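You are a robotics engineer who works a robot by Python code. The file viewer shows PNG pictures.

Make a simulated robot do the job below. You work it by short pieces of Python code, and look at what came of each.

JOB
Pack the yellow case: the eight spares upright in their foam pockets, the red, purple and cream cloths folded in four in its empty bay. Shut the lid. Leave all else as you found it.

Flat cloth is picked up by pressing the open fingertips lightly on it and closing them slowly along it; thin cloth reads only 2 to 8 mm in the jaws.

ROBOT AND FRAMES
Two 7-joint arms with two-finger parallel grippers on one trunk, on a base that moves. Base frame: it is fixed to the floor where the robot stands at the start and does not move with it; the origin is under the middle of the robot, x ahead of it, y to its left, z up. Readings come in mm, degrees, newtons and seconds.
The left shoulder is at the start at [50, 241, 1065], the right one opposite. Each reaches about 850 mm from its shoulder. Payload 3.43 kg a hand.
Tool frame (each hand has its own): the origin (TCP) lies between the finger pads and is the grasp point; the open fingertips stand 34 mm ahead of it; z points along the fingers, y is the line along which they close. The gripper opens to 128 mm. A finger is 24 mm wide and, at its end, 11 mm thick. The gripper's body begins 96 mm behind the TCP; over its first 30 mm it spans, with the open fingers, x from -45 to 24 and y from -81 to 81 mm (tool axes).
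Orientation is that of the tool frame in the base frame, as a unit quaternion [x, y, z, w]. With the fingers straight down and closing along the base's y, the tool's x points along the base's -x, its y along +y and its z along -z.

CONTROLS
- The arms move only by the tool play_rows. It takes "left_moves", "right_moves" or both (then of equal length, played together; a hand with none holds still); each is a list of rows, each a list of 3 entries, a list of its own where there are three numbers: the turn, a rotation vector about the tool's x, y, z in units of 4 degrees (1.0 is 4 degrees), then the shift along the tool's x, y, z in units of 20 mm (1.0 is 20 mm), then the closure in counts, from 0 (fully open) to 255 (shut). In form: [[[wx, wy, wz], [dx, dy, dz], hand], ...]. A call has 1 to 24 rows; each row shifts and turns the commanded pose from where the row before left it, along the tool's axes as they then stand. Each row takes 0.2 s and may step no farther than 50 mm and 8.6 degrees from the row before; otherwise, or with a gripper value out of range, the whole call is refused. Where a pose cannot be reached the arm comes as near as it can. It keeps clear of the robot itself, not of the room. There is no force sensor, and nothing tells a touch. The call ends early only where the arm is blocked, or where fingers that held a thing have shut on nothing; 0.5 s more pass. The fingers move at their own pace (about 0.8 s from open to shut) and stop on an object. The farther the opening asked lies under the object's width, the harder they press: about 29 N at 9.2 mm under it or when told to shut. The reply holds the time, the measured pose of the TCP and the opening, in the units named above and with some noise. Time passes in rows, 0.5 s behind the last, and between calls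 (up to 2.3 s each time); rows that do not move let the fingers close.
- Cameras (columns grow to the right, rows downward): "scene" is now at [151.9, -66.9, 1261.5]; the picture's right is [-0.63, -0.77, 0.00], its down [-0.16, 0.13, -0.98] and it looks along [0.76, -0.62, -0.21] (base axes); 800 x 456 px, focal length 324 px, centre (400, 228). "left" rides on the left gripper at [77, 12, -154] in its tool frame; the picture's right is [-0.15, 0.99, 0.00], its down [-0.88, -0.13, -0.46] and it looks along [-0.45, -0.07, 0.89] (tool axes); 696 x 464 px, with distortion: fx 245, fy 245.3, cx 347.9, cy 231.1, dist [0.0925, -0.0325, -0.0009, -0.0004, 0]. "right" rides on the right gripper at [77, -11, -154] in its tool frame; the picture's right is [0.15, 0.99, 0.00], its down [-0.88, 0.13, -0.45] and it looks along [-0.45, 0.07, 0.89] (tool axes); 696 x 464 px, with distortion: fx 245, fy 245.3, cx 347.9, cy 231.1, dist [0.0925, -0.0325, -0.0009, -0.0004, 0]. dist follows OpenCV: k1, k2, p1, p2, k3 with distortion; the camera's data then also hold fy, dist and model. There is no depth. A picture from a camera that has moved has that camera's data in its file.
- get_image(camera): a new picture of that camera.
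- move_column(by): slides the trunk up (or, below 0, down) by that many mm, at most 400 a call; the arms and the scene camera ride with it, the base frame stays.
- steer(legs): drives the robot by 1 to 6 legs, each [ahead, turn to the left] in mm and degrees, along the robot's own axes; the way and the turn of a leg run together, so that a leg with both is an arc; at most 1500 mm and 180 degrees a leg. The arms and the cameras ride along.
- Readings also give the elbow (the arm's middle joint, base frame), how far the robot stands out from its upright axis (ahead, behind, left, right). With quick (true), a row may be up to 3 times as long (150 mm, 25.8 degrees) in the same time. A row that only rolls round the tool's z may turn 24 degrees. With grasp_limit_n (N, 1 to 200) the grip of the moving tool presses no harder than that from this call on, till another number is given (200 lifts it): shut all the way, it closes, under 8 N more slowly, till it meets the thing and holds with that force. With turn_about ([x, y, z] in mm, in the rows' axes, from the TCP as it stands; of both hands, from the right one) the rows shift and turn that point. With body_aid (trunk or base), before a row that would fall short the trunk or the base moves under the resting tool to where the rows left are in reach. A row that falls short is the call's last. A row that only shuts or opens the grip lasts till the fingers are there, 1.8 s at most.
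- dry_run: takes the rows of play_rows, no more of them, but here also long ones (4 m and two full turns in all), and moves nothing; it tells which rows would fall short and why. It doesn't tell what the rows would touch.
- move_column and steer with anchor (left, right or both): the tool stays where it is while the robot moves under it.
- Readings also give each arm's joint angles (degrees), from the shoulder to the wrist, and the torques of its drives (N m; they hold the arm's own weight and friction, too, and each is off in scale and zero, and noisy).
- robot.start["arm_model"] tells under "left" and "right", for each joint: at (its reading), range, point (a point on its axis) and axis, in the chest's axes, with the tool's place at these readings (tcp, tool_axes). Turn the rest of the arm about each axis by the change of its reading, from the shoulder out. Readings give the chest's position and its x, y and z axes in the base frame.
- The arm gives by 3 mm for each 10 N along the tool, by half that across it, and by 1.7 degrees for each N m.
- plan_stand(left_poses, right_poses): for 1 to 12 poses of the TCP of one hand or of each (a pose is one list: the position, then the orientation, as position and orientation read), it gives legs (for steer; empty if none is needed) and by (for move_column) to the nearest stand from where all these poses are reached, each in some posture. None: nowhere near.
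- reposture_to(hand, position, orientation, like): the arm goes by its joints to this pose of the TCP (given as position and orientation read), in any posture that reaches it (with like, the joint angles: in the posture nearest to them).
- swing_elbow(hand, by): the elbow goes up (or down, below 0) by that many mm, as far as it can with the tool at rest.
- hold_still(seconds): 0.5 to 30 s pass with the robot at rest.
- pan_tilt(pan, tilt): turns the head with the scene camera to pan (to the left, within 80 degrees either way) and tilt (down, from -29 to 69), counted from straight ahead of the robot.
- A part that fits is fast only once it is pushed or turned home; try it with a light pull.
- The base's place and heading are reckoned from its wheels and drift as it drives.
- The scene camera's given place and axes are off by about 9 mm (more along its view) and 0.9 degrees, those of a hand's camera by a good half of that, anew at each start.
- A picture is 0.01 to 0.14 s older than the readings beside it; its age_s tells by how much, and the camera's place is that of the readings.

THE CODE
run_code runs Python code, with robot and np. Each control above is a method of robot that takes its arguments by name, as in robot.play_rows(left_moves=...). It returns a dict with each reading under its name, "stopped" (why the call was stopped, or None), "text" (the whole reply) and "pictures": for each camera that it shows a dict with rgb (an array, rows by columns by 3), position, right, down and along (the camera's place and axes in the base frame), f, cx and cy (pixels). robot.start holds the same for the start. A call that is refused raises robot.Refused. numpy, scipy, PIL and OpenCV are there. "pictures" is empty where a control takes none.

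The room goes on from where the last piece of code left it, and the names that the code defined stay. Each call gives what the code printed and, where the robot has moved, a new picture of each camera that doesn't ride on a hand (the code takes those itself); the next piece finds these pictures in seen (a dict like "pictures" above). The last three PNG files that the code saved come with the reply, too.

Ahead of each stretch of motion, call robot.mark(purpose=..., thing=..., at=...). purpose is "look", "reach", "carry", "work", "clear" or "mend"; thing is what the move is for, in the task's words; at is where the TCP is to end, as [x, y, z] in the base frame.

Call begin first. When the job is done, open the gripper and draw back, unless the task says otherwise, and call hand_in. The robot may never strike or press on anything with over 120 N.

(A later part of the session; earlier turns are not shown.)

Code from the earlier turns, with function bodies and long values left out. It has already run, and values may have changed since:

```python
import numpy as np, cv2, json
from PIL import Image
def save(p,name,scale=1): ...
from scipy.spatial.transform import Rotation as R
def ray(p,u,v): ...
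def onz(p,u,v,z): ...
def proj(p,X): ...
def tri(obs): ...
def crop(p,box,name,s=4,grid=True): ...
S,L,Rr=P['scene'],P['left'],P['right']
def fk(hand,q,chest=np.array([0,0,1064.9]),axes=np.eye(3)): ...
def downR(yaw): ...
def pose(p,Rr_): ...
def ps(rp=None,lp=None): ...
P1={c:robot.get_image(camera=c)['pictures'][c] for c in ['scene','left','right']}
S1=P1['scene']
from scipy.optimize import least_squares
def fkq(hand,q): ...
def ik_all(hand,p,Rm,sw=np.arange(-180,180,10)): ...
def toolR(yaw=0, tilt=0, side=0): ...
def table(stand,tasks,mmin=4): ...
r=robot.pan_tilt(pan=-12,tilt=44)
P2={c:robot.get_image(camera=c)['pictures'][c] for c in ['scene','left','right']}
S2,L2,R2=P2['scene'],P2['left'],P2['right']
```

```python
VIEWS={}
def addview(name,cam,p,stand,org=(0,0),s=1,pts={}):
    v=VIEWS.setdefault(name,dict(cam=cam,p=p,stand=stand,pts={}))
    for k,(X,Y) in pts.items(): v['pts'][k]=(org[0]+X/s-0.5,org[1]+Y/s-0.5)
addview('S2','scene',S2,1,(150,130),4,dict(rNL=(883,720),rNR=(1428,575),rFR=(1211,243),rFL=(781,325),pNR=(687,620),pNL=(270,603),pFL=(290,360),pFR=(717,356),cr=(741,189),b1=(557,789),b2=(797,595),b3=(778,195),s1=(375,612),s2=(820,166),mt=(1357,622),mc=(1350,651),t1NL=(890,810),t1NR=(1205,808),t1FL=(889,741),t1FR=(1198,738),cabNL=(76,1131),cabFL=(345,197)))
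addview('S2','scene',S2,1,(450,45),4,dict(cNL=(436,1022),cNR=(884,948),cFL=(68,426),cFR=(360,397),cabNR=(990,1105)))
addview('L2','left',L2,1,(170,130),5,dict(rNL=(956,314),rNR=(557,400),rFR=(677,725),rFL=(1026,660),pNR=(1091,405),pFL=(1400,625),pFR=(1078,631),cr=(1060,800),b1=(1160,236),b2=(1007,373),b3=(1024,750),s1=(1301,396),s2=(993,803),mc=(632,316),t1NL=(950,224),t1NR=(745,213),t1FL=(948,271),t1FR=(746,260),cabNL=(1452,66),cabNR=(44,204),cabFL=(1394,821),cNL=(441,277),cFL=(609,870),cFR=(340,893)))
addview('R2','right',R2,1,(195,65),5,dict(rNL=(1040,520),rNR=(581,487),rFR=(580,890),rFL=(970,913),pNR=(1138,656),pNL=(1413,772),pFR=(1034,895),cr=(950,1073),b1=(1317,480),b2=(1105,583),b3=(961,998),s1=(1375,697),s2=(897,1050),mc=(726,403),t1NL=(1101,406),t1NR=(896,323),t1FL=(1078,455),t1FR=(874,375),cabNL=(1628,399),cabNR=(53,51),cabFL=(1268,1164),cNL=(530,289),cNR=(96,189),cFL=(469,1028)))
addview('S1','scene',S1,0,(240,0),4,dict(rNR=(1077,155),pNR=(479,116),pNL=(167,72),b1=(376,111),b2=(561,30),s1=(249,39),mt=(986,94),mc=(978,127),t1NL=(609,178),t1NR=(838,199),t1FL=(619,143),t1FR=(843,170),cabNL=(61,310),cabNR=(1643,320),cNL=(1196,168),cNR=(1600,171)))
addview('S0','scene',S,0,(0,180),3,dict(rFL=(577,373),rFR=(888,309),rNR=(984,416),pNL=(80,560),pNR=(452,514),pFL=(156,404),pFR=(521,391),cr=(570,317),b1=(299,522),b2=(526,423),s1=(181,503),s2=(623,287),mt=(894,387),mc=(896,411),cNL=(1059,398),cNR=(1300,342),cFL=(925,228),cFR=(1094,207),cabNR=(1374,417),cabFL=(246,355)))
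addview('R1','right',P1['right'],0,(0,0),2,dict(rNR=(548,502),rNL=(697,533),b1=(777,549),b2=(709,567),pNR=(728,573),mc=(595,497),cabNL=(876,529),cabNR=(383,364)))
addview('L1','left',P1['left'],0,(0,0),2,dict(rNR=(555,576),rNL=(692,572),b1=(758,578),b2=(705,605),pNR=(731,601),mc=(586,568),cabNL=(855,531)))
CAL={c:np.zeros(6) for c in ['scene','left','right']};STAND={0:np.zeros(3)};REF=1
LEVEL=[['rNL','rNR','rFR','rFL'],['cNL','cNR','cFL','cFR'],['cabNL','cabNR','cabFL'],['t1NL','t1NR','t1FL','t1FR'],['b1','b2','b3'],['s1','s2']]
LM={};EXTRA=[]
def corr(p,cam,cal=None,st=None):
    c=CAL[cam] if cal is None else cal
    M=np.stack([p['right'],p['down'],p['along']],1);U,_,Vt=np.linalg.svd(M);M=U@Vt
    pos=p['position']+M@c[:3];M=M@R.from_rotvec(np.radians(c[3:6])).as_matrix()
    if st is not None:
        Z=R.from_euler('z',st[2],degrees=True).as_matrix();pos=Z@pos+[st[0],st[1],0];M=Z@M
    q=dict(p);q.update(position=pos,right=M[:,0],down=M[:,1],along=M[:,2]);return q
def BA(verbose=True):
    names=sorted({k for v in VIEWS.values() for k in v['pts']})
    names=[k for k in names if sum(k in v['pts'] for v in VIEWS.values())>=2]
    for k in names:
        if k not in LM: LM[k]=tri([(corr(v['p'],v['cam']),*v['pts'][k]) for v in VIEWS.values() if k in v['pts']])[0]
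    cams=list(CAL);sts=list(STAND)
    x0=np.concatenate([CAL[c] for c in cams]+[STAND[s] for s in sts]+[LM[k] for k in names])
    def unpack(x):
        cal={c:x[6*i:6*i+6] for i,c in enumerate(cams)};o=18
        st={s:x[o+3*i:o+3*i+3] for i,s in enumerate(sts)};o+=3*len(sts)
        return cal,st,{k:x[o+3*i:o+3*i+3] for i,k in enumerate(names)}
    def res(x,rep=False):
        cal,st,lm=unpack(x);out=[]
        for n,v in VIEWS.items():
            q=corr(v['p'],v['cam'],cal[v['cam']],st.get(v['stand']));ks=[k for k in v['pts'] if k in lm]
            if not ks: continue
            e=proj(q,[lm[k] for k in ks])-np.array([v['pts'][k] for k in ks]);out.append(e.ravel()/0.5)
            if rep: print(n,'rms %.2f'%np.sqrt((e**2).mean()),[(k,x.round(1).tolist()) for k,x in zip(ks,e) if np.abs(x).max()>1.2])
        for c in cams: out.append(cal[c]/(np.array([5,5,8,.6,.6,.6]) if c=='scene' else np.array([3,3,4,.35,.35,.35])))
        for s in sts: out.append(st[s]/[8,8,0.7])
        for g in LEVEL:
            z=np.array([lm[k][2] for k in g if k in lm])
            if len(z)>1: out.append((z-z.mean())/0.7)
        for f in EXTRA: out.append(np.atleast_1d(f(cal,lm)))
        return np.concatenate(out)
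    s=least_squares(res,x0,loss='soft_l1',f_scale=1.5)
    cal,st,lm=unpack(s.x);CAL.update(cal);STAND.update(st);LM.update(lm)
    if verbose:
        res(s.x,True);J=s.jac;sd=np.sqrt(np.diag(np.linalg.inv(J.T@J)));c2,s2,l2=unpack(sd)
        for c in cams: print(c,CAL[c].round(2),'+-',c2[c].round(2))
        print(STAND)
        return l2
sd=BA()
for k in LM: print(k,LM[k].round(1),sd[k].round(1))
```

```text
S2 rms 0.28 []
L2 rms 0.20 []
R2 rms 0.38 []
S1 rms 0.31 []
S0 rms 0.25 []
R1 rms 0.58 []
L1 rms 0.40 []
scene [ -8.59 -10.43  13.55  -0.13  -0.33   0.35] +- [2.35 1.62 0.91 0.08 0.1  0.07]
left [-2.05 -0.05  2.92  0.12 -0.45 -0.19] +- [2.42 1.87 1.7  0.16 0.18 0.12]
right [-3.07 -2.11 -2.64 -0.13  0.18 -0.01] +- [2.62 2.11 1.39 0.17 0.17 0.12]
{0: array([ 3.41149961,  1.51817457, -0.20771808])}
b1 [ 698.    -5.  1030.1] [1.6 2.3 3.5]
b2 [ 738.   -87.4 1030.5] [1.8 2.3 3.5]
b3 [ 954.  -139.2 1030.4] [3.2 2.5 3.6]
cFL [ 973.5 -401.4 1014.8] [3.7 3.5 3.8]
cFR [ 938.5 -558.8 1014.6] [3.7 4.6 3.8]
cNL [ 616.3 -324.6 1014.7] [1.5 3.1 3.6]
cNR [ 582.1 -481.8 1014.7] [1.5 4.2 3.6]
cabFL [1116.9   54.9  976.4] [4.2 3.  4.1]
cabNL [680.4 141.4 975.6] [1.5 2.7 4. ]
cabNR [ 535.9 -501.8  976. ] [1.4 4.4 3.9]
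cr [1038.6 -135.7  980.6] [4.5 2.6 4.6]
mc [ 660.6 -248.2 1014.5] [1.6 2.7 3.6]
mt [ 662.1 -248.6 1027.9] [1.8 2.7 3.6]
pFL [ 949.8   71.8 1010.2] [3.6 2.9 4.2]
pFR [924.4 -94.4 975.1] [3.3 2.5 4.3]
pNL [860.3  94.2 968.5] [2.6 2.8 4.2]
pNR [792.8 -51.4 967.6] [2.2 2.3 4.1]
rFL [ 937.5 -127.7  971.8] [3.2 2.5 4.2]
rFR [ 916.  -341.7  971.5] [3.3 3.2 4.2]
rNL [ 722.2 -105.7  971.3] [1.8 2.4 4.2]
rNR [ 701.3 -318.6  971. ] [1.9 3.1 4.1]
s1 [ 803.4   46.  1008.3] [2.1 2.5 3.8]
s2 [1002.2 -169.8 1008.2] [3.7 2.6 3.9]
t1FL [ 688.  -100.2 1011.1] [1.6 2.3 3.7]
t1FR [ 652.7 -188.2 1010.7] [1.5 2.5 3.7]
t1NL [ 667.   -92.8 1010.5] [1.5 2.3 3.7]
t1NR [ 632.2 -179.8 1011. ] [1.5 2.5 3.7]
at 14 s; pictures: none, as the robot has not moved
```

```python
WO=np.array([536,-502,0.]);WA=-12.3;WR=R.from_euler('z',WA,degrees=True);WM=WR.as_matrix()
def toW(p): return (np.array(p,float)-WO)@WM
def toB(p): return np.array(p,float)@WM.T+WO
def cp(n): v=VIEWS[n];return corr(v['p'],v['cam'],None,STAND.get(v['stand']))
def px(org,s,X,Y): return (org[0]+X/s-0.5,org[1]+Y/s-0.5)
np.set_printoptions(suppress=True,linewidth=160)
for k in LM: print(k,toW(LM[k]).round(1))
c2,cr2,cl2=cp('S2'),cp('R2'),cp('L2')
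def T3(*o): X,e=tri(o);return toW(X).round(1),e
print('lid near top in',T3((c2,*px((450,45),4,1355,538)),(cr2,*px((0,0),2,265,197)),(cl2,*px((0,0),2,222,447))))
print('lid near hinge',T3((c2,*px((450,45),4,912,943)),(cr2,*px((195,65),5,76,183)),(cl2,*px((170,130),5,78,312))))
print('lid near top out',T3((cr2,*px((0,0),2,223,184)),(cl2,*px((0,0),2,206,446)),(cp('S0'),*px((0,180),3,1371,83))))
print('lid far top',T3((c2,*px((450,45),4,518,53)),(cp('S0'),*px((0,180),3,1104,28))))
print('tab',T3((c2,*px((450,45),4,960,204)),(cr2,*px((0,0),2,270,420)),(cp('S0'),*px((0,180),3,1240,31))))
for n,a,b in [('bot pocket1',(437,300),(340,935)),('batpocket far',(360,440),(415,872)),('batpocket near',(567,757),(426,706)),('foam corner',(1250,735),(163,628))]:
    print(n,T3((c2,*px((460,135),10,*a)),(cr2,*px((195,65),5,*b))))
print('wall',[toW(onz(cp('S1'),u,v,0)).round() for u,v in [(518,394),(502,267)]],[toW(onz(cp('S1'),u,v,80)).round() for u,v in [(531,394),(512,267)]])
print('wall corner',T3((c2,*px((0,0),2,1199,5)),(cp('S0'),*px((0,0),2,760,200))))
print('desk corner',T3((cp('S1'),221,206),(cl2,*px((0,0),2,959,68))))
print('robot',toW([304.2,-9.5,0]))
print('floor pts',T3((c2,*px((150,130),4,472,724)),(cp('S1'),*px((240,0),4,313,157))),T3((c2,*px((150,130),4,898,879)),(cp('S1'),*px((240,0),4,612,274))),T3((c2,*px((150,130),4,1192,879)),(cp('S1'),*px((240,0),4,826,295))))
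```

```text
b1 [  52.4  520.2 1030.1]
b2 [ 109.   448.1 1030.5]
b3 [ 331.1  443.5 1030.4]
cFL [ 406.1  191.5 1014.8]
cFR [ 405.4   30.2 1014.6]
cNL [  40.7  190.4 1014.7]
cNR [  40.7   29.6 1014.7]
cabFL [449.  667.8 976.4]
cabNL [  4.  659.4 975.6]
cabNR [ -0.1   0.2 976. ]
cr [413.  464.9 980.6]
mc [  67.6  274.5 1014.5]
mt [  69.2  274.5 1027.9]
pFL [ 282.   648.8 1010.2]
pFR [292.7 481.  975.1]
pNL [189.8 651.6 968.5]
pNR [154.9 495.  967.6]
rFL [312.6 451.3 971.8]
rFR [337.1 237.5 971.5]
rNL [ 97.4 426.9 971.3]
rNR [122.4 214.4 971. ]
s1 [ 144.5  592.4 1008.3]
s2 [ 384.7  423.8 1008.2]
t1FL [  62.9  425.  1011.1]
t1FR [  47.2  331.5 1010.7]
t1NL [  40.8  427.7 1010.5]
t1NR [  25.4  335.3 1011. ]
lid near top in (array([  41.6,   -0.6, 1177.1]), [2.2, 3.2, 5.3])
lid near hinge (array([  39.9,   23.9, 1018.4]), [1.1, 0.3, 1.3])
lid near top out (array([  39.3,  -18.9, 1178.5]), [0.5, 0.2, 0.6])
lid far top (array([ 384.9,   23.3, 1187.5]), [1.0, 1.0])
tab (array([ 192. ,   -9.4, 1197.9]), [0.4, 0.5, 0.8])
bot pocket1 (array([374.8, 118.7, 992.7]), [0.5, 0.5])
batpocket far (array([327.1, 155.4, 995.9]), [0.2, 0.2])
batpocket near (array([234.4, 154.6, 993.9]), [0.5, 0.5])
foam corner (array([218.3,  35.1, 994.1]), [0.6, 0.6])
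wall [array([-447.,  -18.,    0.]), array([ 48., -24.,   0.])] [array([-448.,  -37.,   80.]), array([ 18., -40.,  80.])]
wall corner (array([ 158.7,  132.5, 1339.6]), [58.3, 58.3])
desk corner (array([-196.1,  707.6,  885.5]), [1.5, 1.5])
robot [-331.39662939  431.81450187    0.        ]
floor pts (array([121.6, 569.5, 968.5]), [0.3, 0.3]) (array([ 39.6, 427.8, 967.7]), [0.3, 0.3]) (array([ 21.9, 335.8, 970.8]), [0.4, 0.4])
at 14 s; pictures: none, as the robot has not moved
```

```python
def ortho(p,z,ar,br,s=4,name=None,grid=20,marks=[]):
    # top view: up = +a, left = +b
    A=np.arange(ar[1],ar[0],-1/s);B=np.arange(br[1],br[0],-1/s)
    aa,bb=np.meshgrid(A,B,indexing='ij');X=toB(np.stack([aa.ravel(),bb.ravel(),np.full(aa.size,z)],1))
    uv=proj(p,X).astype(np.float32)
    im=cv2.remap(np.asarray(p['rgb']).astype(np.uint8),uv[:,0].reshape(aa.shape),uv[:,1].reshape(aa.shape),cv2.INTER_CUBIC)
    raw=im.copy()
    if grid:
        for a in range(int(np.ceil(ar[0]/grid))*grid,int(ar[1]),grid):
            Y=int(round((ar[1]-a)*s));cv2.line(im,(0,Y),(8,Y),(0,255,0),1);cv2.putText(im,str(a),(10,Y+4),0,0.4,(0,255,0),1)
            for b in range(int(np.ceil(br[0]/grid))*grid,int(br[1]),grid):
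                Xp=int(round((br[1]-b)*s));cv2.circle(im,(Xp,Y),1,(0,255,0),-1)
        for b in range(int(np.ceil(br[0]/grid))*grid,int(br[1]),grid):
            Xp=int(round((br[1]-b)*s));cv2.line(im,(Xp,0),(Xp,8),(0,255,0),1);cv2.putText(im,str(b),(Xp-12,20),0,0.4,(0,255,0),1)
    for m in marks:
        m=np.atleast_2d(m);q=np.stack([(br[1]-m[:,1])*s,(ar[1]-m[:,0])*s],1).round().astype(np.int32)
        if len(q)==1: cv2.drawMarker(im,tuple(map(int,q[0])),(0,255,255),cv2.MARKER_CROSS,12,1)
        else: cv2.polylines(im,[q],True,(0,255,255),1)
    if name: Image.fromarray(im).save(name)
    return im if grid else raw
def gam(im,g=0.6): return (255*(im/255.)**g).astype(np.uint8)
im=np.hstack([ortho(c2,994,(200,420),(20,205),4),ortho(cr2,994,(200,420),(20,205),4)]);Image.fromarray(gam(im)).save('a.png')
im=ortho(c2,969,(-20,480),(0,700),2,grid=50);Image.fromarray(gam(im,.8)).save('b.png')
im=ortho(cr2,1008,(-20,480),(200,700),3,grid=50);Image.fromarray(gam(im,.6)).save('c.png')
```

```text
at 14 s; pictures: a.png, b.png, c.png
```

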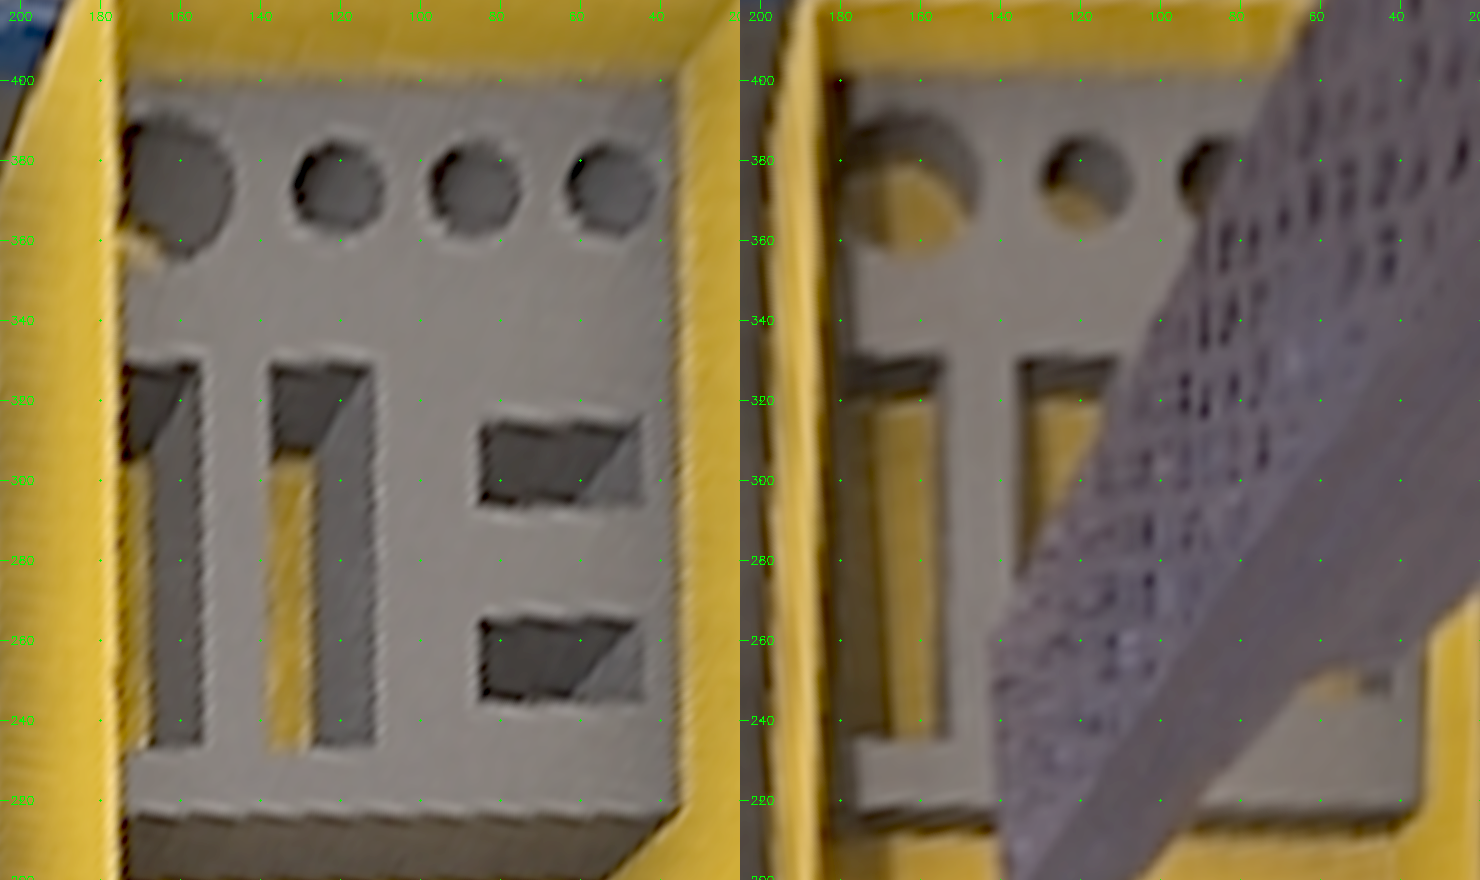

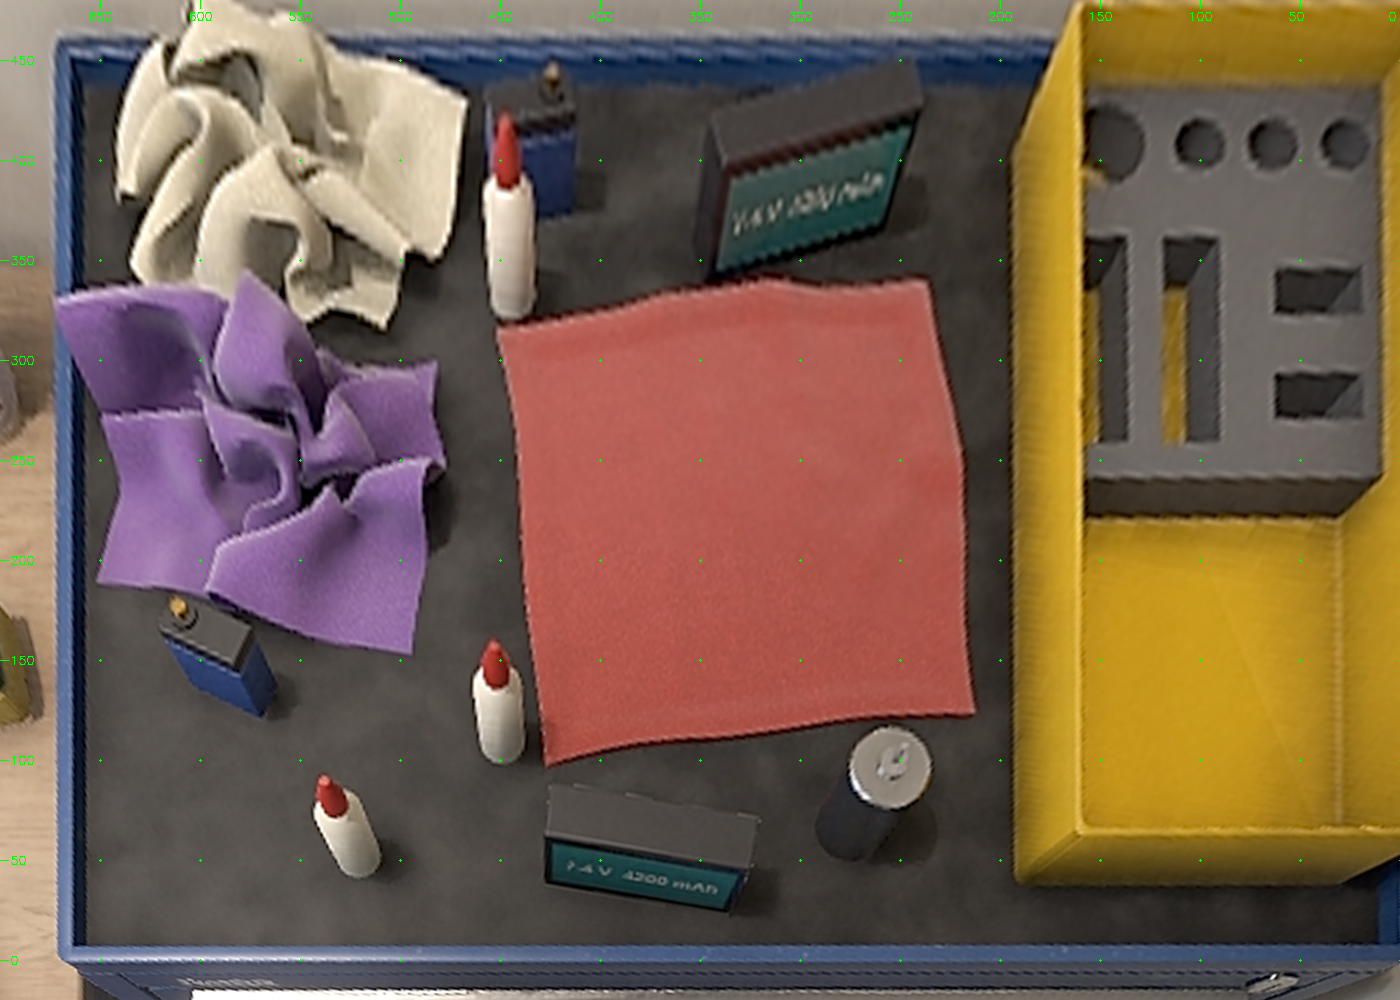

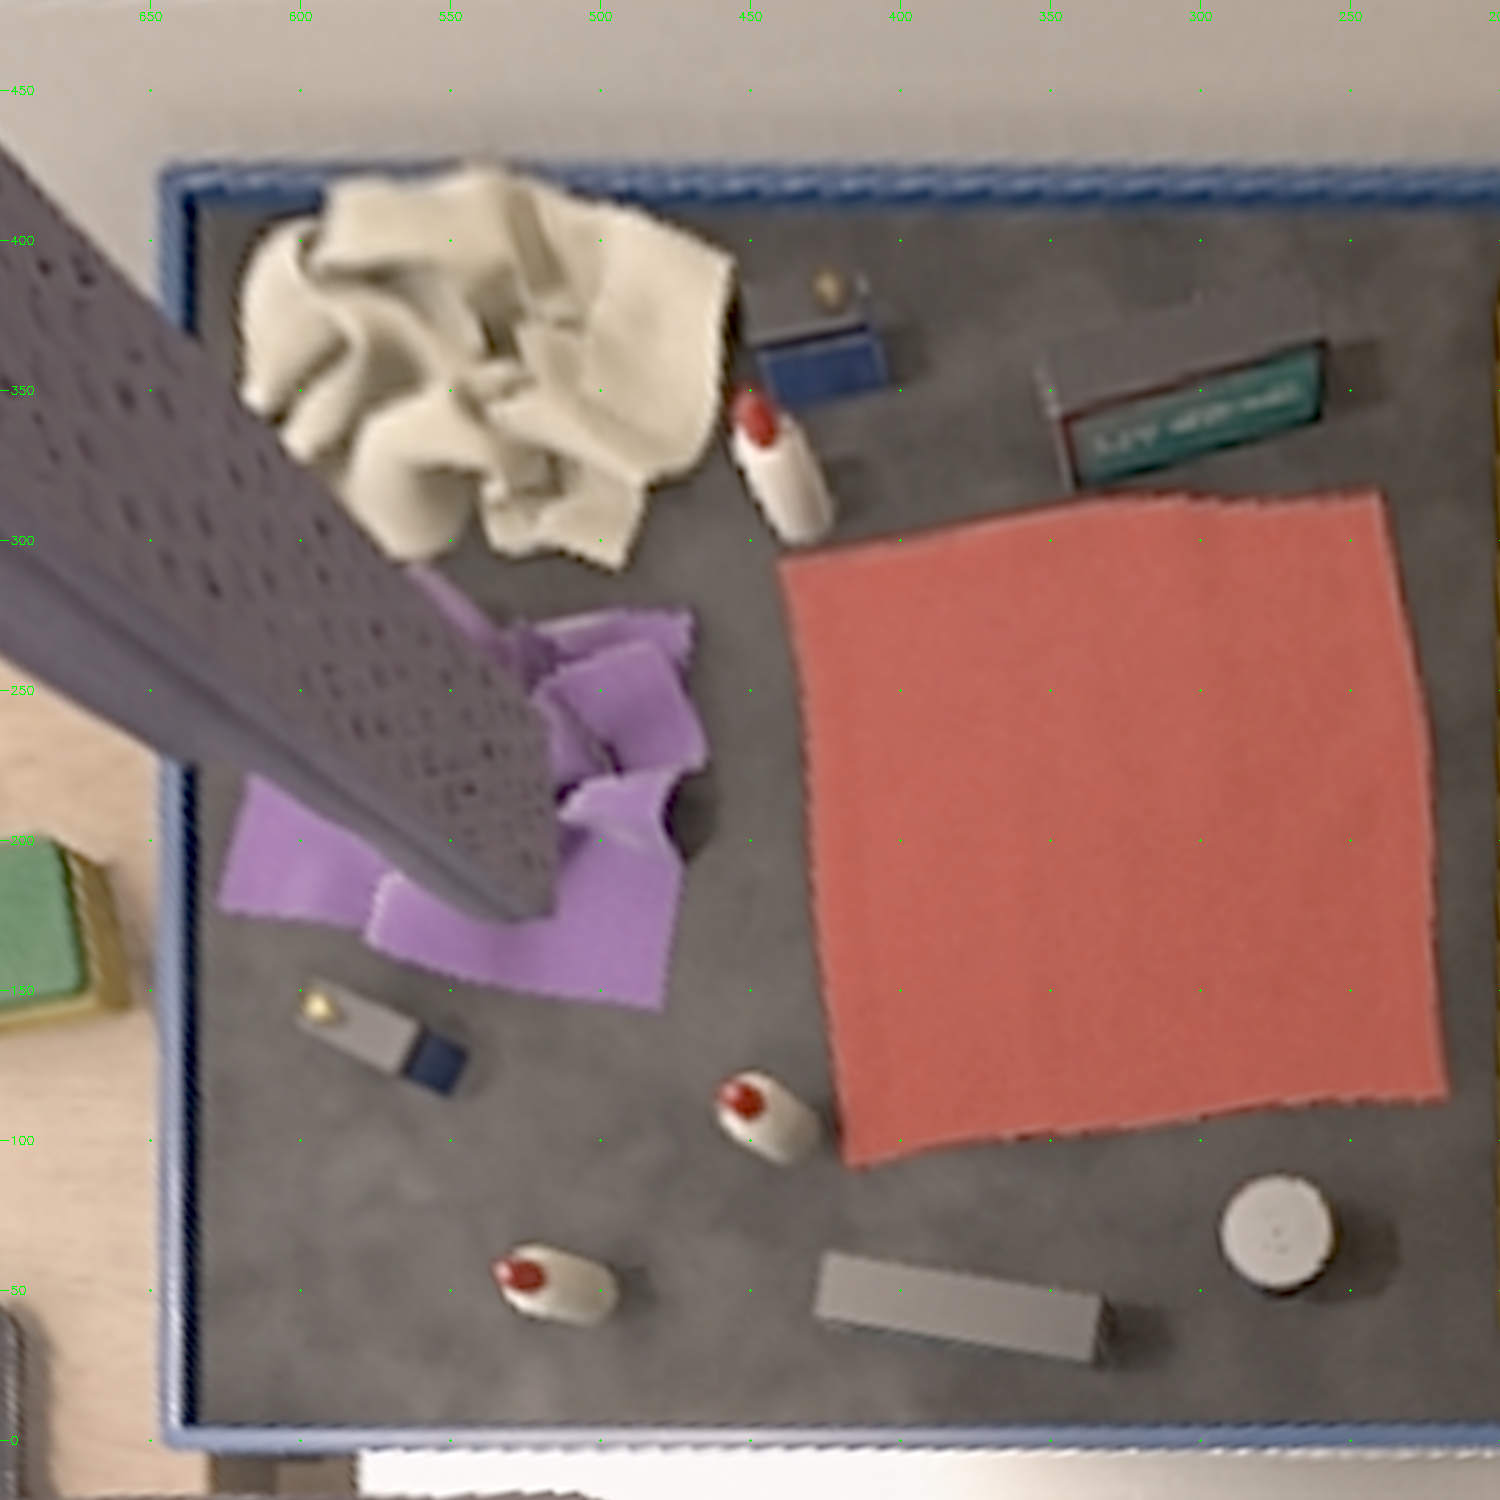

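```python
def feas(stand,h,p,Rt,mmin=5,sw=np.arange(-30,150,5)):
    a0,b0,hd=stand;Rz=R.from_euler('z',hd,degrees=True).as_matrix()
    pc=Rz.T@(np.array(p,float)-[a0,b0,1230]);sol=ik_all(h,pc,Rz.T@Rt.as_matrix(),sw)
    return [(int(s[0]),(Rz@s[2]+[a0,b0,1230]),s[1],s[3]) for s in sol if s[3]>mmin and abs(s[1][4])<130]
def summ(stand,h,p,Rt):
    ok=feas(stand,h,p,Rt)
    if not ok: return 'NONE'
    lo=min(ok,key=lambda o:o[0]);hi=max(ok,key=lambda o:o[0]);mn=min(o[1][1] for o in ok)
    return f'sw {lo[0]}..{hi[0]} eb {lo[1][1]:.0f}/{mn:.0f}/{hi[1][1]:.0f} q4 {lo[2][3]:.0f}'
for st in [(-335,432,2.3),(-340,432,17),(-340,432,25),(-340,432,32)]:
    print(st)
    for n,p,yaw,t in [('Pbot52',(373,52,1040),-90,15),('Pbot52',(373,52,1040),-75,20),('Pbot120',(373,120,1040),-90,15),('Pservo304',(304,64,1032),-90,15),('Pservo255',(255,64,1032),-90,15),('Pservo255',(255,64,1032),-90,25),('Pservo255 hi',(255,64,1090),-90,25),('Pbat124 end',(281,124,1036),-90,15),('Pbat166 end',(281,166,1036),-90,15),('Pbat166 end',(281,166,1036),-90,0),('Pbat124',(281,124,1036),0,0),('Pmotor',(373,164,1050),-30,20),
        ('motor',(68,274,1038),-90,20),('bat1 end',(44,380,1033),-11.5,0),('bat1 end',(44,380,1033),-11.5,15),('bat1 thin',(44,380,1033),-101.5,0),('bat2 end',(368,305,1033),14.6,15),('bat2 thin',(368,305,1033),-75,0),('servo1',(139,582,1028),-118,20),('servo2',(381,433,1028),-77,20),('b1',(52,520,1036),-60,15),('b2',(109,448,1036),-60,15),('b3',(331,443,1036),-60,15)]:
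        print('   ',n,yaw,t,summ(st,'right',p,toolR(yaw,t)))
```

```text
(-335, 432, 2.3)
    Pbot52 -90 15 NONE
    Pbot52 -75 20 NONE
    Pbot120 -90 15 NONE
    Pservo304 -90 15 sw -30..135 eb 203/69/96 q4 42
    Pservo255 -90 15 sw 70..130 eb 21/12/47 q4 65
    Pservo255 -90 25 sw -30..130 eb 253/27/63 q4 67
    Pservo255 hi -90 25 sw 90..130 eb 32/32/67 q4 65
    Pbat124 end -90 15 sw 70..135 eb 71/64/100 q4 56
    Pbat166 end -90 15 sw 70..135 eb 94/86/122 q4 56
    Pbat166 end -90 0 sw 55..135 eb 77/55/92 q4 55
    Pbat124 0 0 sw 55..130 eb 60/39/67 q4 54
    Pmotor -30 20 sw -30..135 eb 247/102/131 q4 44
    motor -90 20 sw 95..145 eb 61/61/147 q4 110
    bat1 end -11.5 0 sw 75..145 eb 92/81/160 q4 113
    bat1 end -11.5 15 sw 80..145 eb 100/93/169 q4 123
    bat1 thin -101.5 0 sw 75..145 eb 92/81/160 q4 113
    bat2 end 14.6 15 sw -30..130 eb 279/169/186 q4 36
    bat2 thin -75 0 NONE
    servo1 -118 20 NONE
    servo2 -77 20 NONE
    b1 -60 15 sw 85..145 eb 274/272/313 q4 83
    b2 -60 15 sw 85..145 eb 205/204/259 q4 87
    b3 -60 15 NONE
(-340, 432, 17)
    Pbot52 -90 15 sw -30..130 eb 185/120/130 q4 24
    Pbot52 -75 20 sw -30..130 eb 218/78/101 q4 44
    Pbot120 -90 15 sw -30..130 eb 231/132/148 q4 32
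    Pservo304 -90 15 sw 70..145 eb 32/23/87 q4 66
    Pservo255 -90 15 sw 75..145 eb -7/-13/67 q4 82
    Pservo255 -90 25 sw 85..145 eb 2/1/82 q4 84
    Pservo255 hi -90 25 sw 95..140 eb 5/5/73 q4 82
    Pbat124 end -90 15 sw 80..140 eb 31/28/90 q4 76
    Pbat166 end -90 15 sw 80..135 eb 51/49/99 q4 76
    Pbat166 end -90 0 sw 65..140 eb 36/20/82 q4 75
    Pbat124 0 0 sw 65..140 eb 20/5/66 q4 73
    Pmotor -30 20 sw -30..135 eb 287/55/101 q4 69
    motor -90 20 sw 95..130 eb 55/55/103 q4 124
    bat1 end -11.5 0 sw 75..135 eb 92/80/133 q4 126
    bat1 end -11.5 15 sw 80..145 eb 110/103/176 q4 135
    bat1 thin -101.5 0 sw 75..135 eb 92/80/133 q4 126
    bat2 end 14.6 15 sw -30..130 eb 327/109/142 q4 65
    bat2 thin -75 0 sw -30..135 eb 294/198/216 q4 32
    servo1 -118 20 sw 100..135 eb 388/388/401 q4 36
    servo2 -77 20 NONE
    b1 -60 15 sw 90..145 eb 279/278/319 q4 97
    b2 -60 15 sw 90..145 eb 201/200/260 q4 102
    b3 -60 15 sw -20..140 eb 382/294/315 q4 35
(-340, 432, 25)
    Pbot52 -90 15 sw -30..145 eb 219/78/120 q4 44
    Pbot52 -75 20 sw -30..145 eb 243/56/111 q4 57
    Pbot120 -90 15 sw -30..145 eb 262/97/145 q4 50
    Pservo304 -90 15 sw 75..145 eb 19/14/86 q4 75
    Pservo255 -90 15 sw 80..145 eb -14/-16/69 q4 89
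    Pservo255 -90 25 sw 85..145 eb -4/-4/83 q4 92
    Pservo255 hi -90 25 sw 95..145 eb 0/0/88 q4 90
    Pbat124 end -90 15 sw 80..145 eb 22/19/101 q4 85
    Pbat166 end -90 15 sw 80..145 eb 41/38/121 q4 86
    Pbat166 end -90 0 sw 70..145 eb 23/12/94 q4 84
    Pbat124 0 0 sw 70..140 eb 8/-1/66 q4 81
    Pmotor -30 20 sw -30..145 eb 307/43/119 q4 78
    motor -90 20 sw 95..135 eb 54/54/118 q4 131
    bat1 end -11.5 0 sw 75..130 eb 95/81/123 q4 133
    bat1 end -11.5 15 NONE
    bat1 thin -101.5 0 sw 75..130 eb 95/81/123 q4 133
    bat2 end 14.6 15 sw 35..135 eb 166/92/141 q4 76
    bat2 thin -75 0 sw 55..130 eb 178/157/183 q4 52
    servo1 -118 20 sw 95..145 eb 366/366/398 q4 55
    servo2 -77 20 NONE
    b1 -60 15 sw 90..145 eb 287/286/326 q4 105
    b2 -60 15 sw 90..145 eb 203/202/263 q4 110
    b3 -60 15 sw 70..140 eb 266/259/295 q4 55
(-340, 432, 32)
    Pbot52 -90 15 sw -30..145 eb 239/66/117 q4 54
    Pbot52 -75 20 sw -30..145 eb 260/49/111 q4 64
    Pbot120 -90 15 sw 70..145 eb 91/84/141 q4 60
    Pservo304 -90 15 sw 75..145 eb 18/13/90 q4 80
    Pservo255 -90 15 sw 80..145 eb -11/-13/76 q4 94
    Pservo255 -90 25 sw 85..145 eb -2/-3/88 q4 97
    Pservo255 hi -90 25 sw 95..145 eb 2/2/95 q4 95
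    Pbat124 end -90 15 sw 80..145 eb 21/18/105 q4 91
    Pbat166 end -90 15 sw 85..145 eb 36/35/123 q4 92
    Pbat166 end -90 0 sw 70..145 eb 23/12/99 q4 90
    Pbat124 0 0 sw 70..140 eb 10/0/71 q4 87
    Pmotor -30 20 sw 50..145 eb 82/39/121 q4 85
    motor -90 20 sw 95..140 eb 54/54/136 q4 137
    bat1 end -11.5 0 NONE
    bat1 end -11.5 15 NONE
    bat1 thin -101.5 0 NONE
    bat2 end 14.6 15 sw 45..145 eb 140/84/164 q4 84
    bat2 thin -75 0 sw 60..145 eb 158/139/198 q4 63
    servo1 -118 20 sw 95..145 eb 358/358/397 q4 68
    servo2 -77 20 sw -30..135 eb 420/317/336 q4 36
    b1 -60 15 sw 90..145 eb 296/295/334 q4 112
    b2 -60 15 sw 90..135 eb 206/206/246 q4 117
    b3 -60 15 sw 75..130 eb 248/242/271 q4 67
at 14 s; pictures: none, as the robot has not moved
```

```python
from scipy.spatial.transform import Slerp
from scipy.ndimage import gaussian_filter1d
CMD={};GR={'left':0,'right':0};LAST=r
def meas(h,r=None):
    r=r or LAST
    return toW(r[h+'_position']),WR.inv()*R.from_quat(r[h+'_orientation'])
def sync(hs=('left','right')):
    for h in hs: CMD[h]=meas(h)
sync()
def cnt(w): return int(round(np.clip(255*(1-w/128),0,255)))
def ytt(Rt):
    e=(Rt*R.from_quat([0,1,0,0]).inv()).as_euler('ZYX',degrees=True);return np.array([e[0],-e[1],e[2]])
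def dense(h,wps,sm):
    # wps: list of (pos,R or None,width or None); returns dense pos, rot, grip; each leg 100 samples
    p,Rt=CMD[h];g=GR[h];Ps=[p];Es=[ytt(Rt)];Gs=[g]
    for w in wps:
        Ps.append(np.array(w[0],float) if w[0] is not None else Ps[-1])
        e=np.array(list(w[1])+[0]*(3-len(w[1])),float) if len(w)>1 and w[1] is not None else Es[-1]
        if len(Es)==1 and abs(e[0]-Es[0][0])>200: Es[0]=Es[0]+[360*np.sign(e[0]-Es[0][0]),0,0]
        Es.append(e);Gs.append(cnt(w[2]) if len(w)>2 and w[2] is not None else Gs[-1])
    return np.hstack([np.array(Ps),np.array(Es),np.array(Gs)[:,None]])
def plan(left=None,right=None,v=36,w=7.5,sm=0.5,ramp=2,vend=None):
    K={h:dense(h,x,sm) for h,x in (('left',left),('right',right)) if x}
    n=len(next(iter(K.values())))-1
    vs=np.broadcast_to(v,n)
    dur=np.array([max(max(np.linalg.norm(k[i+1,:3]-k[i,:3])/vs[i],np.linalg.norm(k[i+1,3:6]-k[i,3:6])/w,0.3) for k in K.values()) for i in range(n)])
    T=np.r_[0,np.cumsum(dur)];tt=np.linspace(0,T[-1],max(int(T[-1]*20),20)+1)
    N=int(np.ceil(T[-1]+ramp-1e-6));N=max(N,1)
    vel=np.minimum(1,np.minimum((np.arange(N)+1)/(ramp+1),(N-np.arange(N))/(ramp+1)));s=np.cumsum(vel)/vel.sum()*T[-1]
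    out={}
    for h,k in K.items():
        D=np.stack([np.interp(tt,T,k[:,j]) for j in range(7)],1)
        if sm and n>1:
            m=min(int(sm*20*4)+1,len(D)-1);Dp=np.vstack([2*D[0]-D[m:0:-1],D,2*D[-1]-D[-2:-m-2:-1]]);Ds=gaussian_filter1d(Dp,sm*20,axis=0,mode='nearest')[m:-m]
            Ds[0]=D[0];Ds[-1]=D[-1];D[:,:6]=Ds[:,:6]
        out[h]=np.stack([np.interp(s,tt,D[:,j]) for j in range(7)],1)
    return out
def torows(h,tr):
    p,Rt=CMD[h];rows=[]
    for x in tr:
        R2_=toolR(*x[3:6]);rows.append([((Rt.inv()*R2_).as_rotvec(degrees=True)/4).tolist(),(Rt.inv().apply(x[:3]-p)/20).tolist(),int(round(x[6]))]);p,Rt=x[:3].copy(),R2_
    return rows
def status(r=None):
    r=r or LAST
    for h in ('left','right'):
        p,Rt=meas(h,r)
        print(h,p.round(1),ytt(Rt).round(1),'err',(p-CMD[h][0]).round(1),'w',r[h+'_grip_width'],'q',np.round(r[h+'_joint angles']).astype(int),'elb',toW(r[h+'_elbow']).round())
    print('t',r['time'],'chest z',r['chest position'][2],'stopped',r['stopped'])
def run(tr,dry=False,quiet=False,**kw):
    global LAST
    N=len(next(iter(tr.values())))
    if dry:
        rows={h+'_moves':torows(h,t[np.unique(np.linspace(0,N-1,min(N,24)).round().astype(int))]) for h,t in tr.items()}
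        print(N,'rows;',robot.dry_run(**rows)['text']);return
    for i in range(0,N,24):
        rows={h+'_moves':torows(h,t[i:i+24]) for h,t in tr.items()}
        r=robot.play_rows(**rows,**kw);LAST=r
        for h,t in tr.items():
            x=t[i:i+24][-1];CMD[h]=(x[:3].copy(),toolR(*x[3:6]));GR[h]=int(round(x[6]))
        if r['stopped']:
            print('STOPPED',r['stopped']);status();sync(tr.keys());return False
    if not quiet: status()
    return True
def mark(purpose,thing,at): robot.mark(purpose=purpose,thing=thing,at=[float(x) for x in toB(at).round()])
def shot(*cams):
    return [robot.get_image(camera=c)['pictures'][c] for c in cams]
status()
tr=plan(left=[((40,500,1370),(0,5)),((110,640,1140),(0,15))],right=[((70,290,1340),(0,0)),((44,375,1125),(-11.5,0),112)])
run(tr,dry=True)
```

```text
left [ -26.9  414.7 1425.1] [2.3 0.2 0.1] err [0. 0. 0.] w 128.0 q [ 160   -6 -113   51  -18  115 -121] elb [-178.  630. 1516.]
right [  68.3  293.5 1397.8] [2.1 0.1 0.1] err [0. 0. 0.] w 128.0 q [ 162   13 -137   64  -22  109 -148] elb [-164.  142. 1517.]
t 13.9 chest z 1229.8 stopped None
14 rows; every row is in reach
at 14 s; pictures: scene
```

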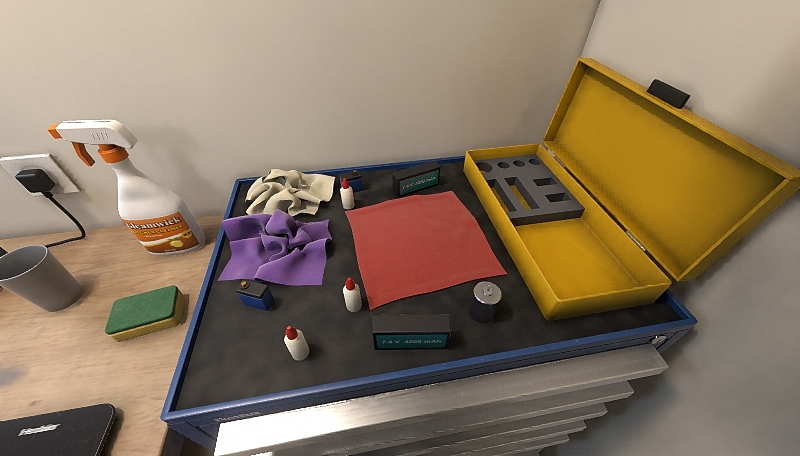

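```python
mark("reach","spare battery",(44,375,1125))
run(tr)
S3,L3,R3=shot('scene','left','right')
save(L3,'a.png',2);save(R3,'b.png',2)
```

```text
left [ 110.3  639.6 1139.5] [ 0. 15. -0.] err [ 0.3 -0.4 -0.5] w 128.0 q [ 142   41 -127  113  -68   70 -122] elb [-137.  871. 1415.]
right [  44.1  375.3 1125. ] [-11.5  -0.1  -0.2] err [0.1 0.3 0. ] w 114.0 q [ 143   18 -125  108  -43   68 -102] elb [ -79.  122. 1463.]
t 17.2 chest z 1230.0 stopped None
at 17 s; pictures: scene, a.png, b.png
```

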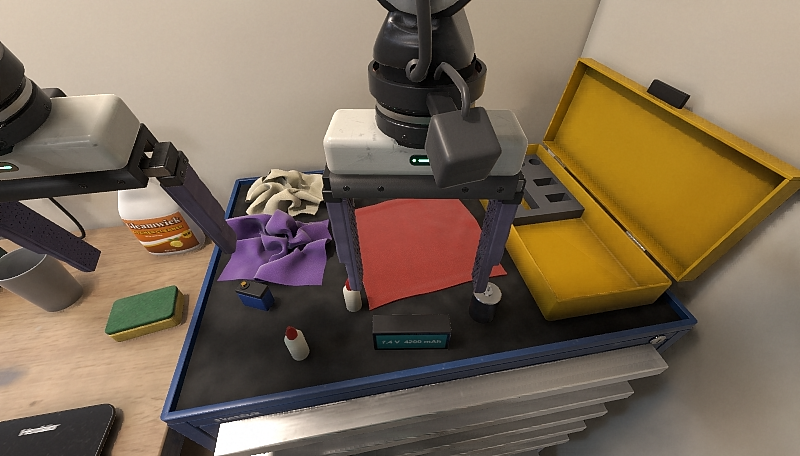

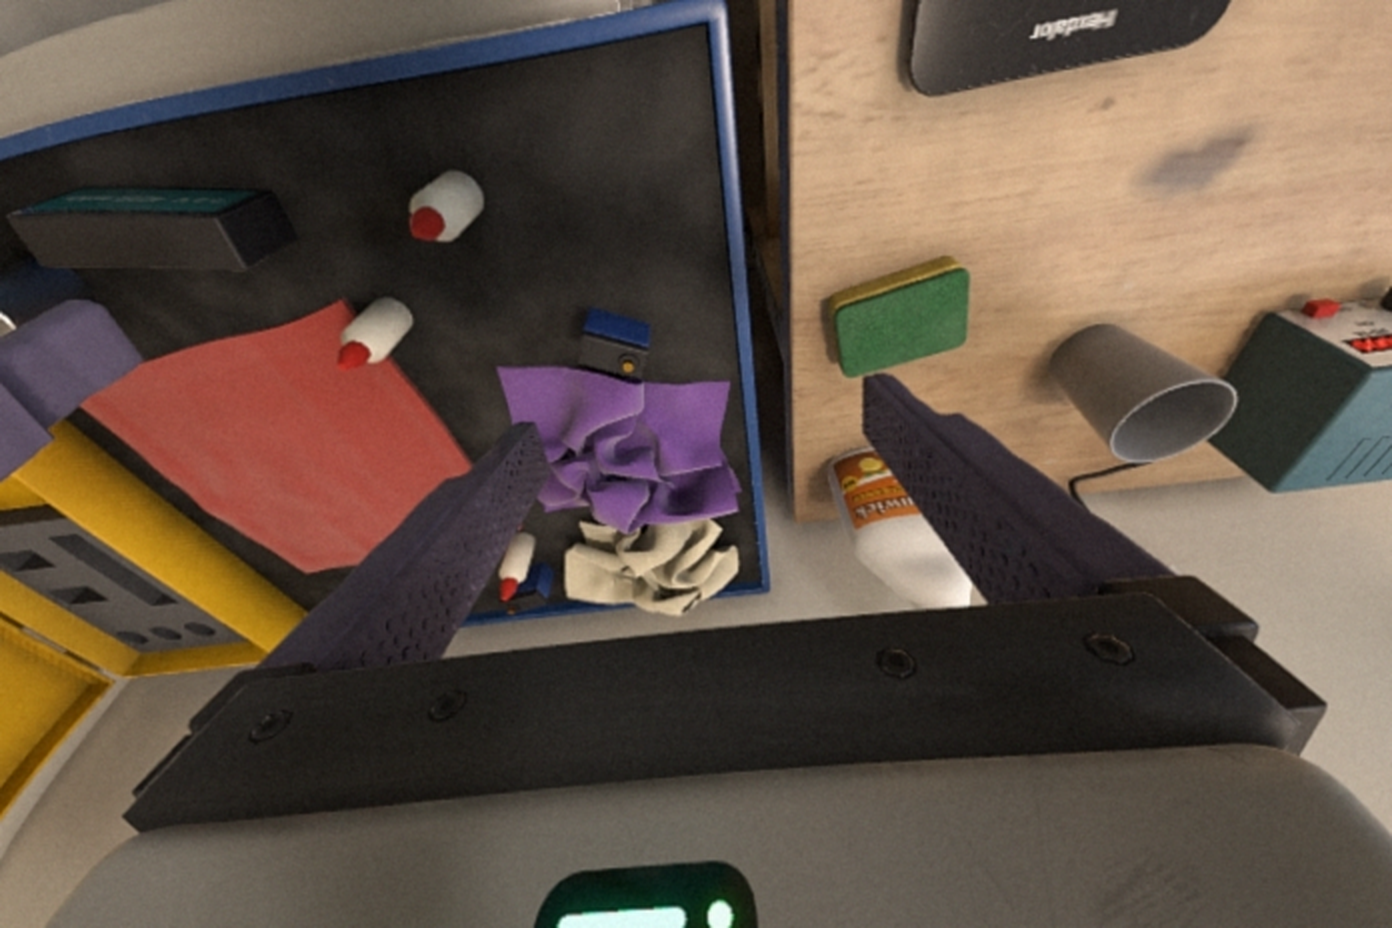

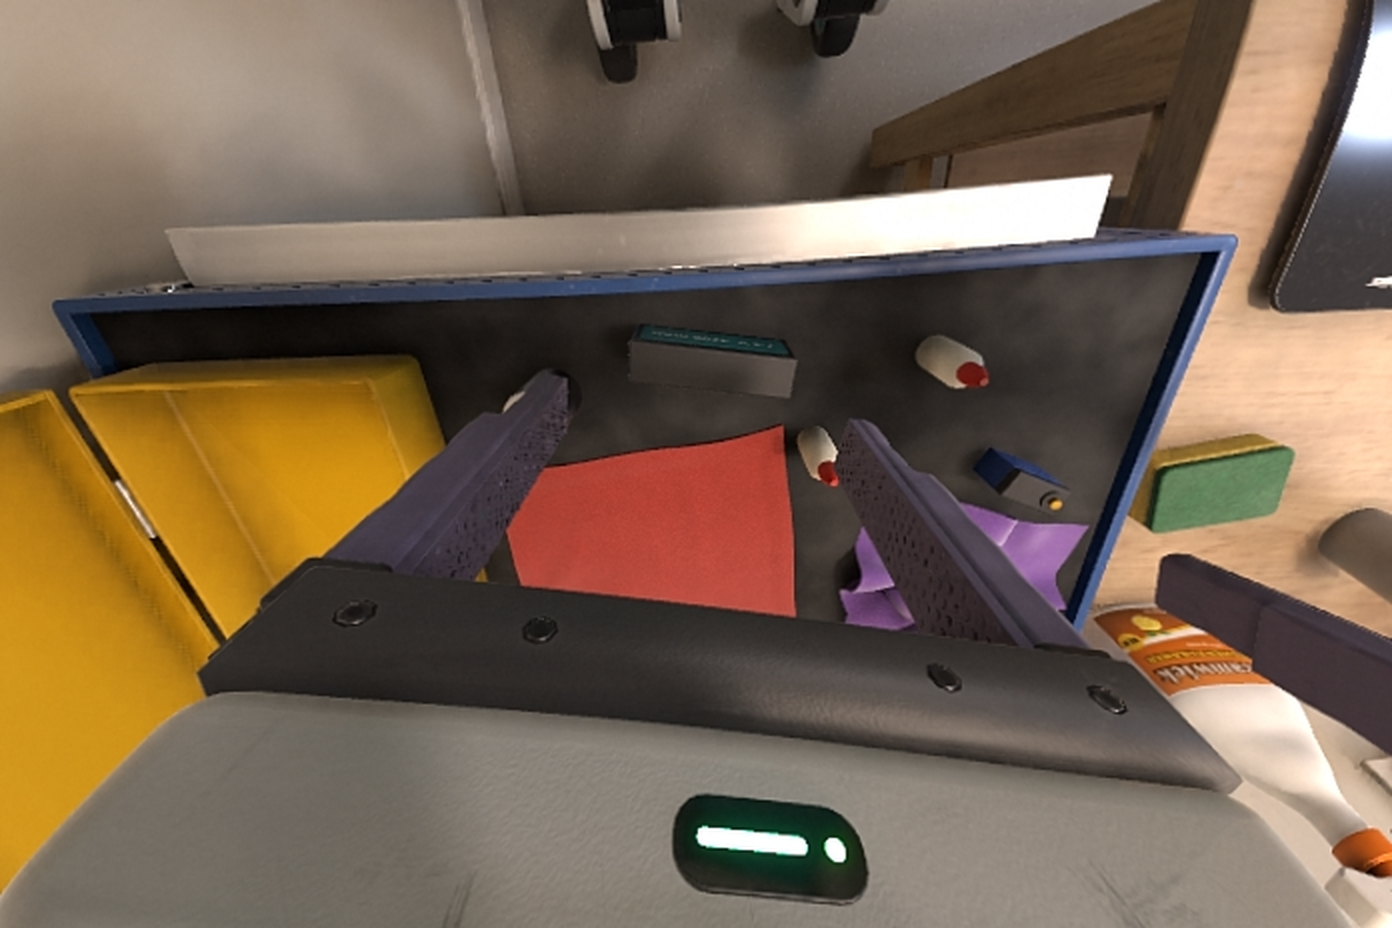

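```python
RD3=LAST
def cropg(p,box,name,s=4,g=0.7,pts=None):
    q=dict(p);q['rgb']=gam(np.asarray(p['rgb']),g);crop(q,box,name,s)
cropg(R3,(250,105,630,320),'a.png',4)
cropg(L3,(0,0,450,345),'b.png',3)
cropg(R3,(20,130,300,260),'c.png',5)
```

```text
at 17 s; pictures: a.png, b.png, c.png
```

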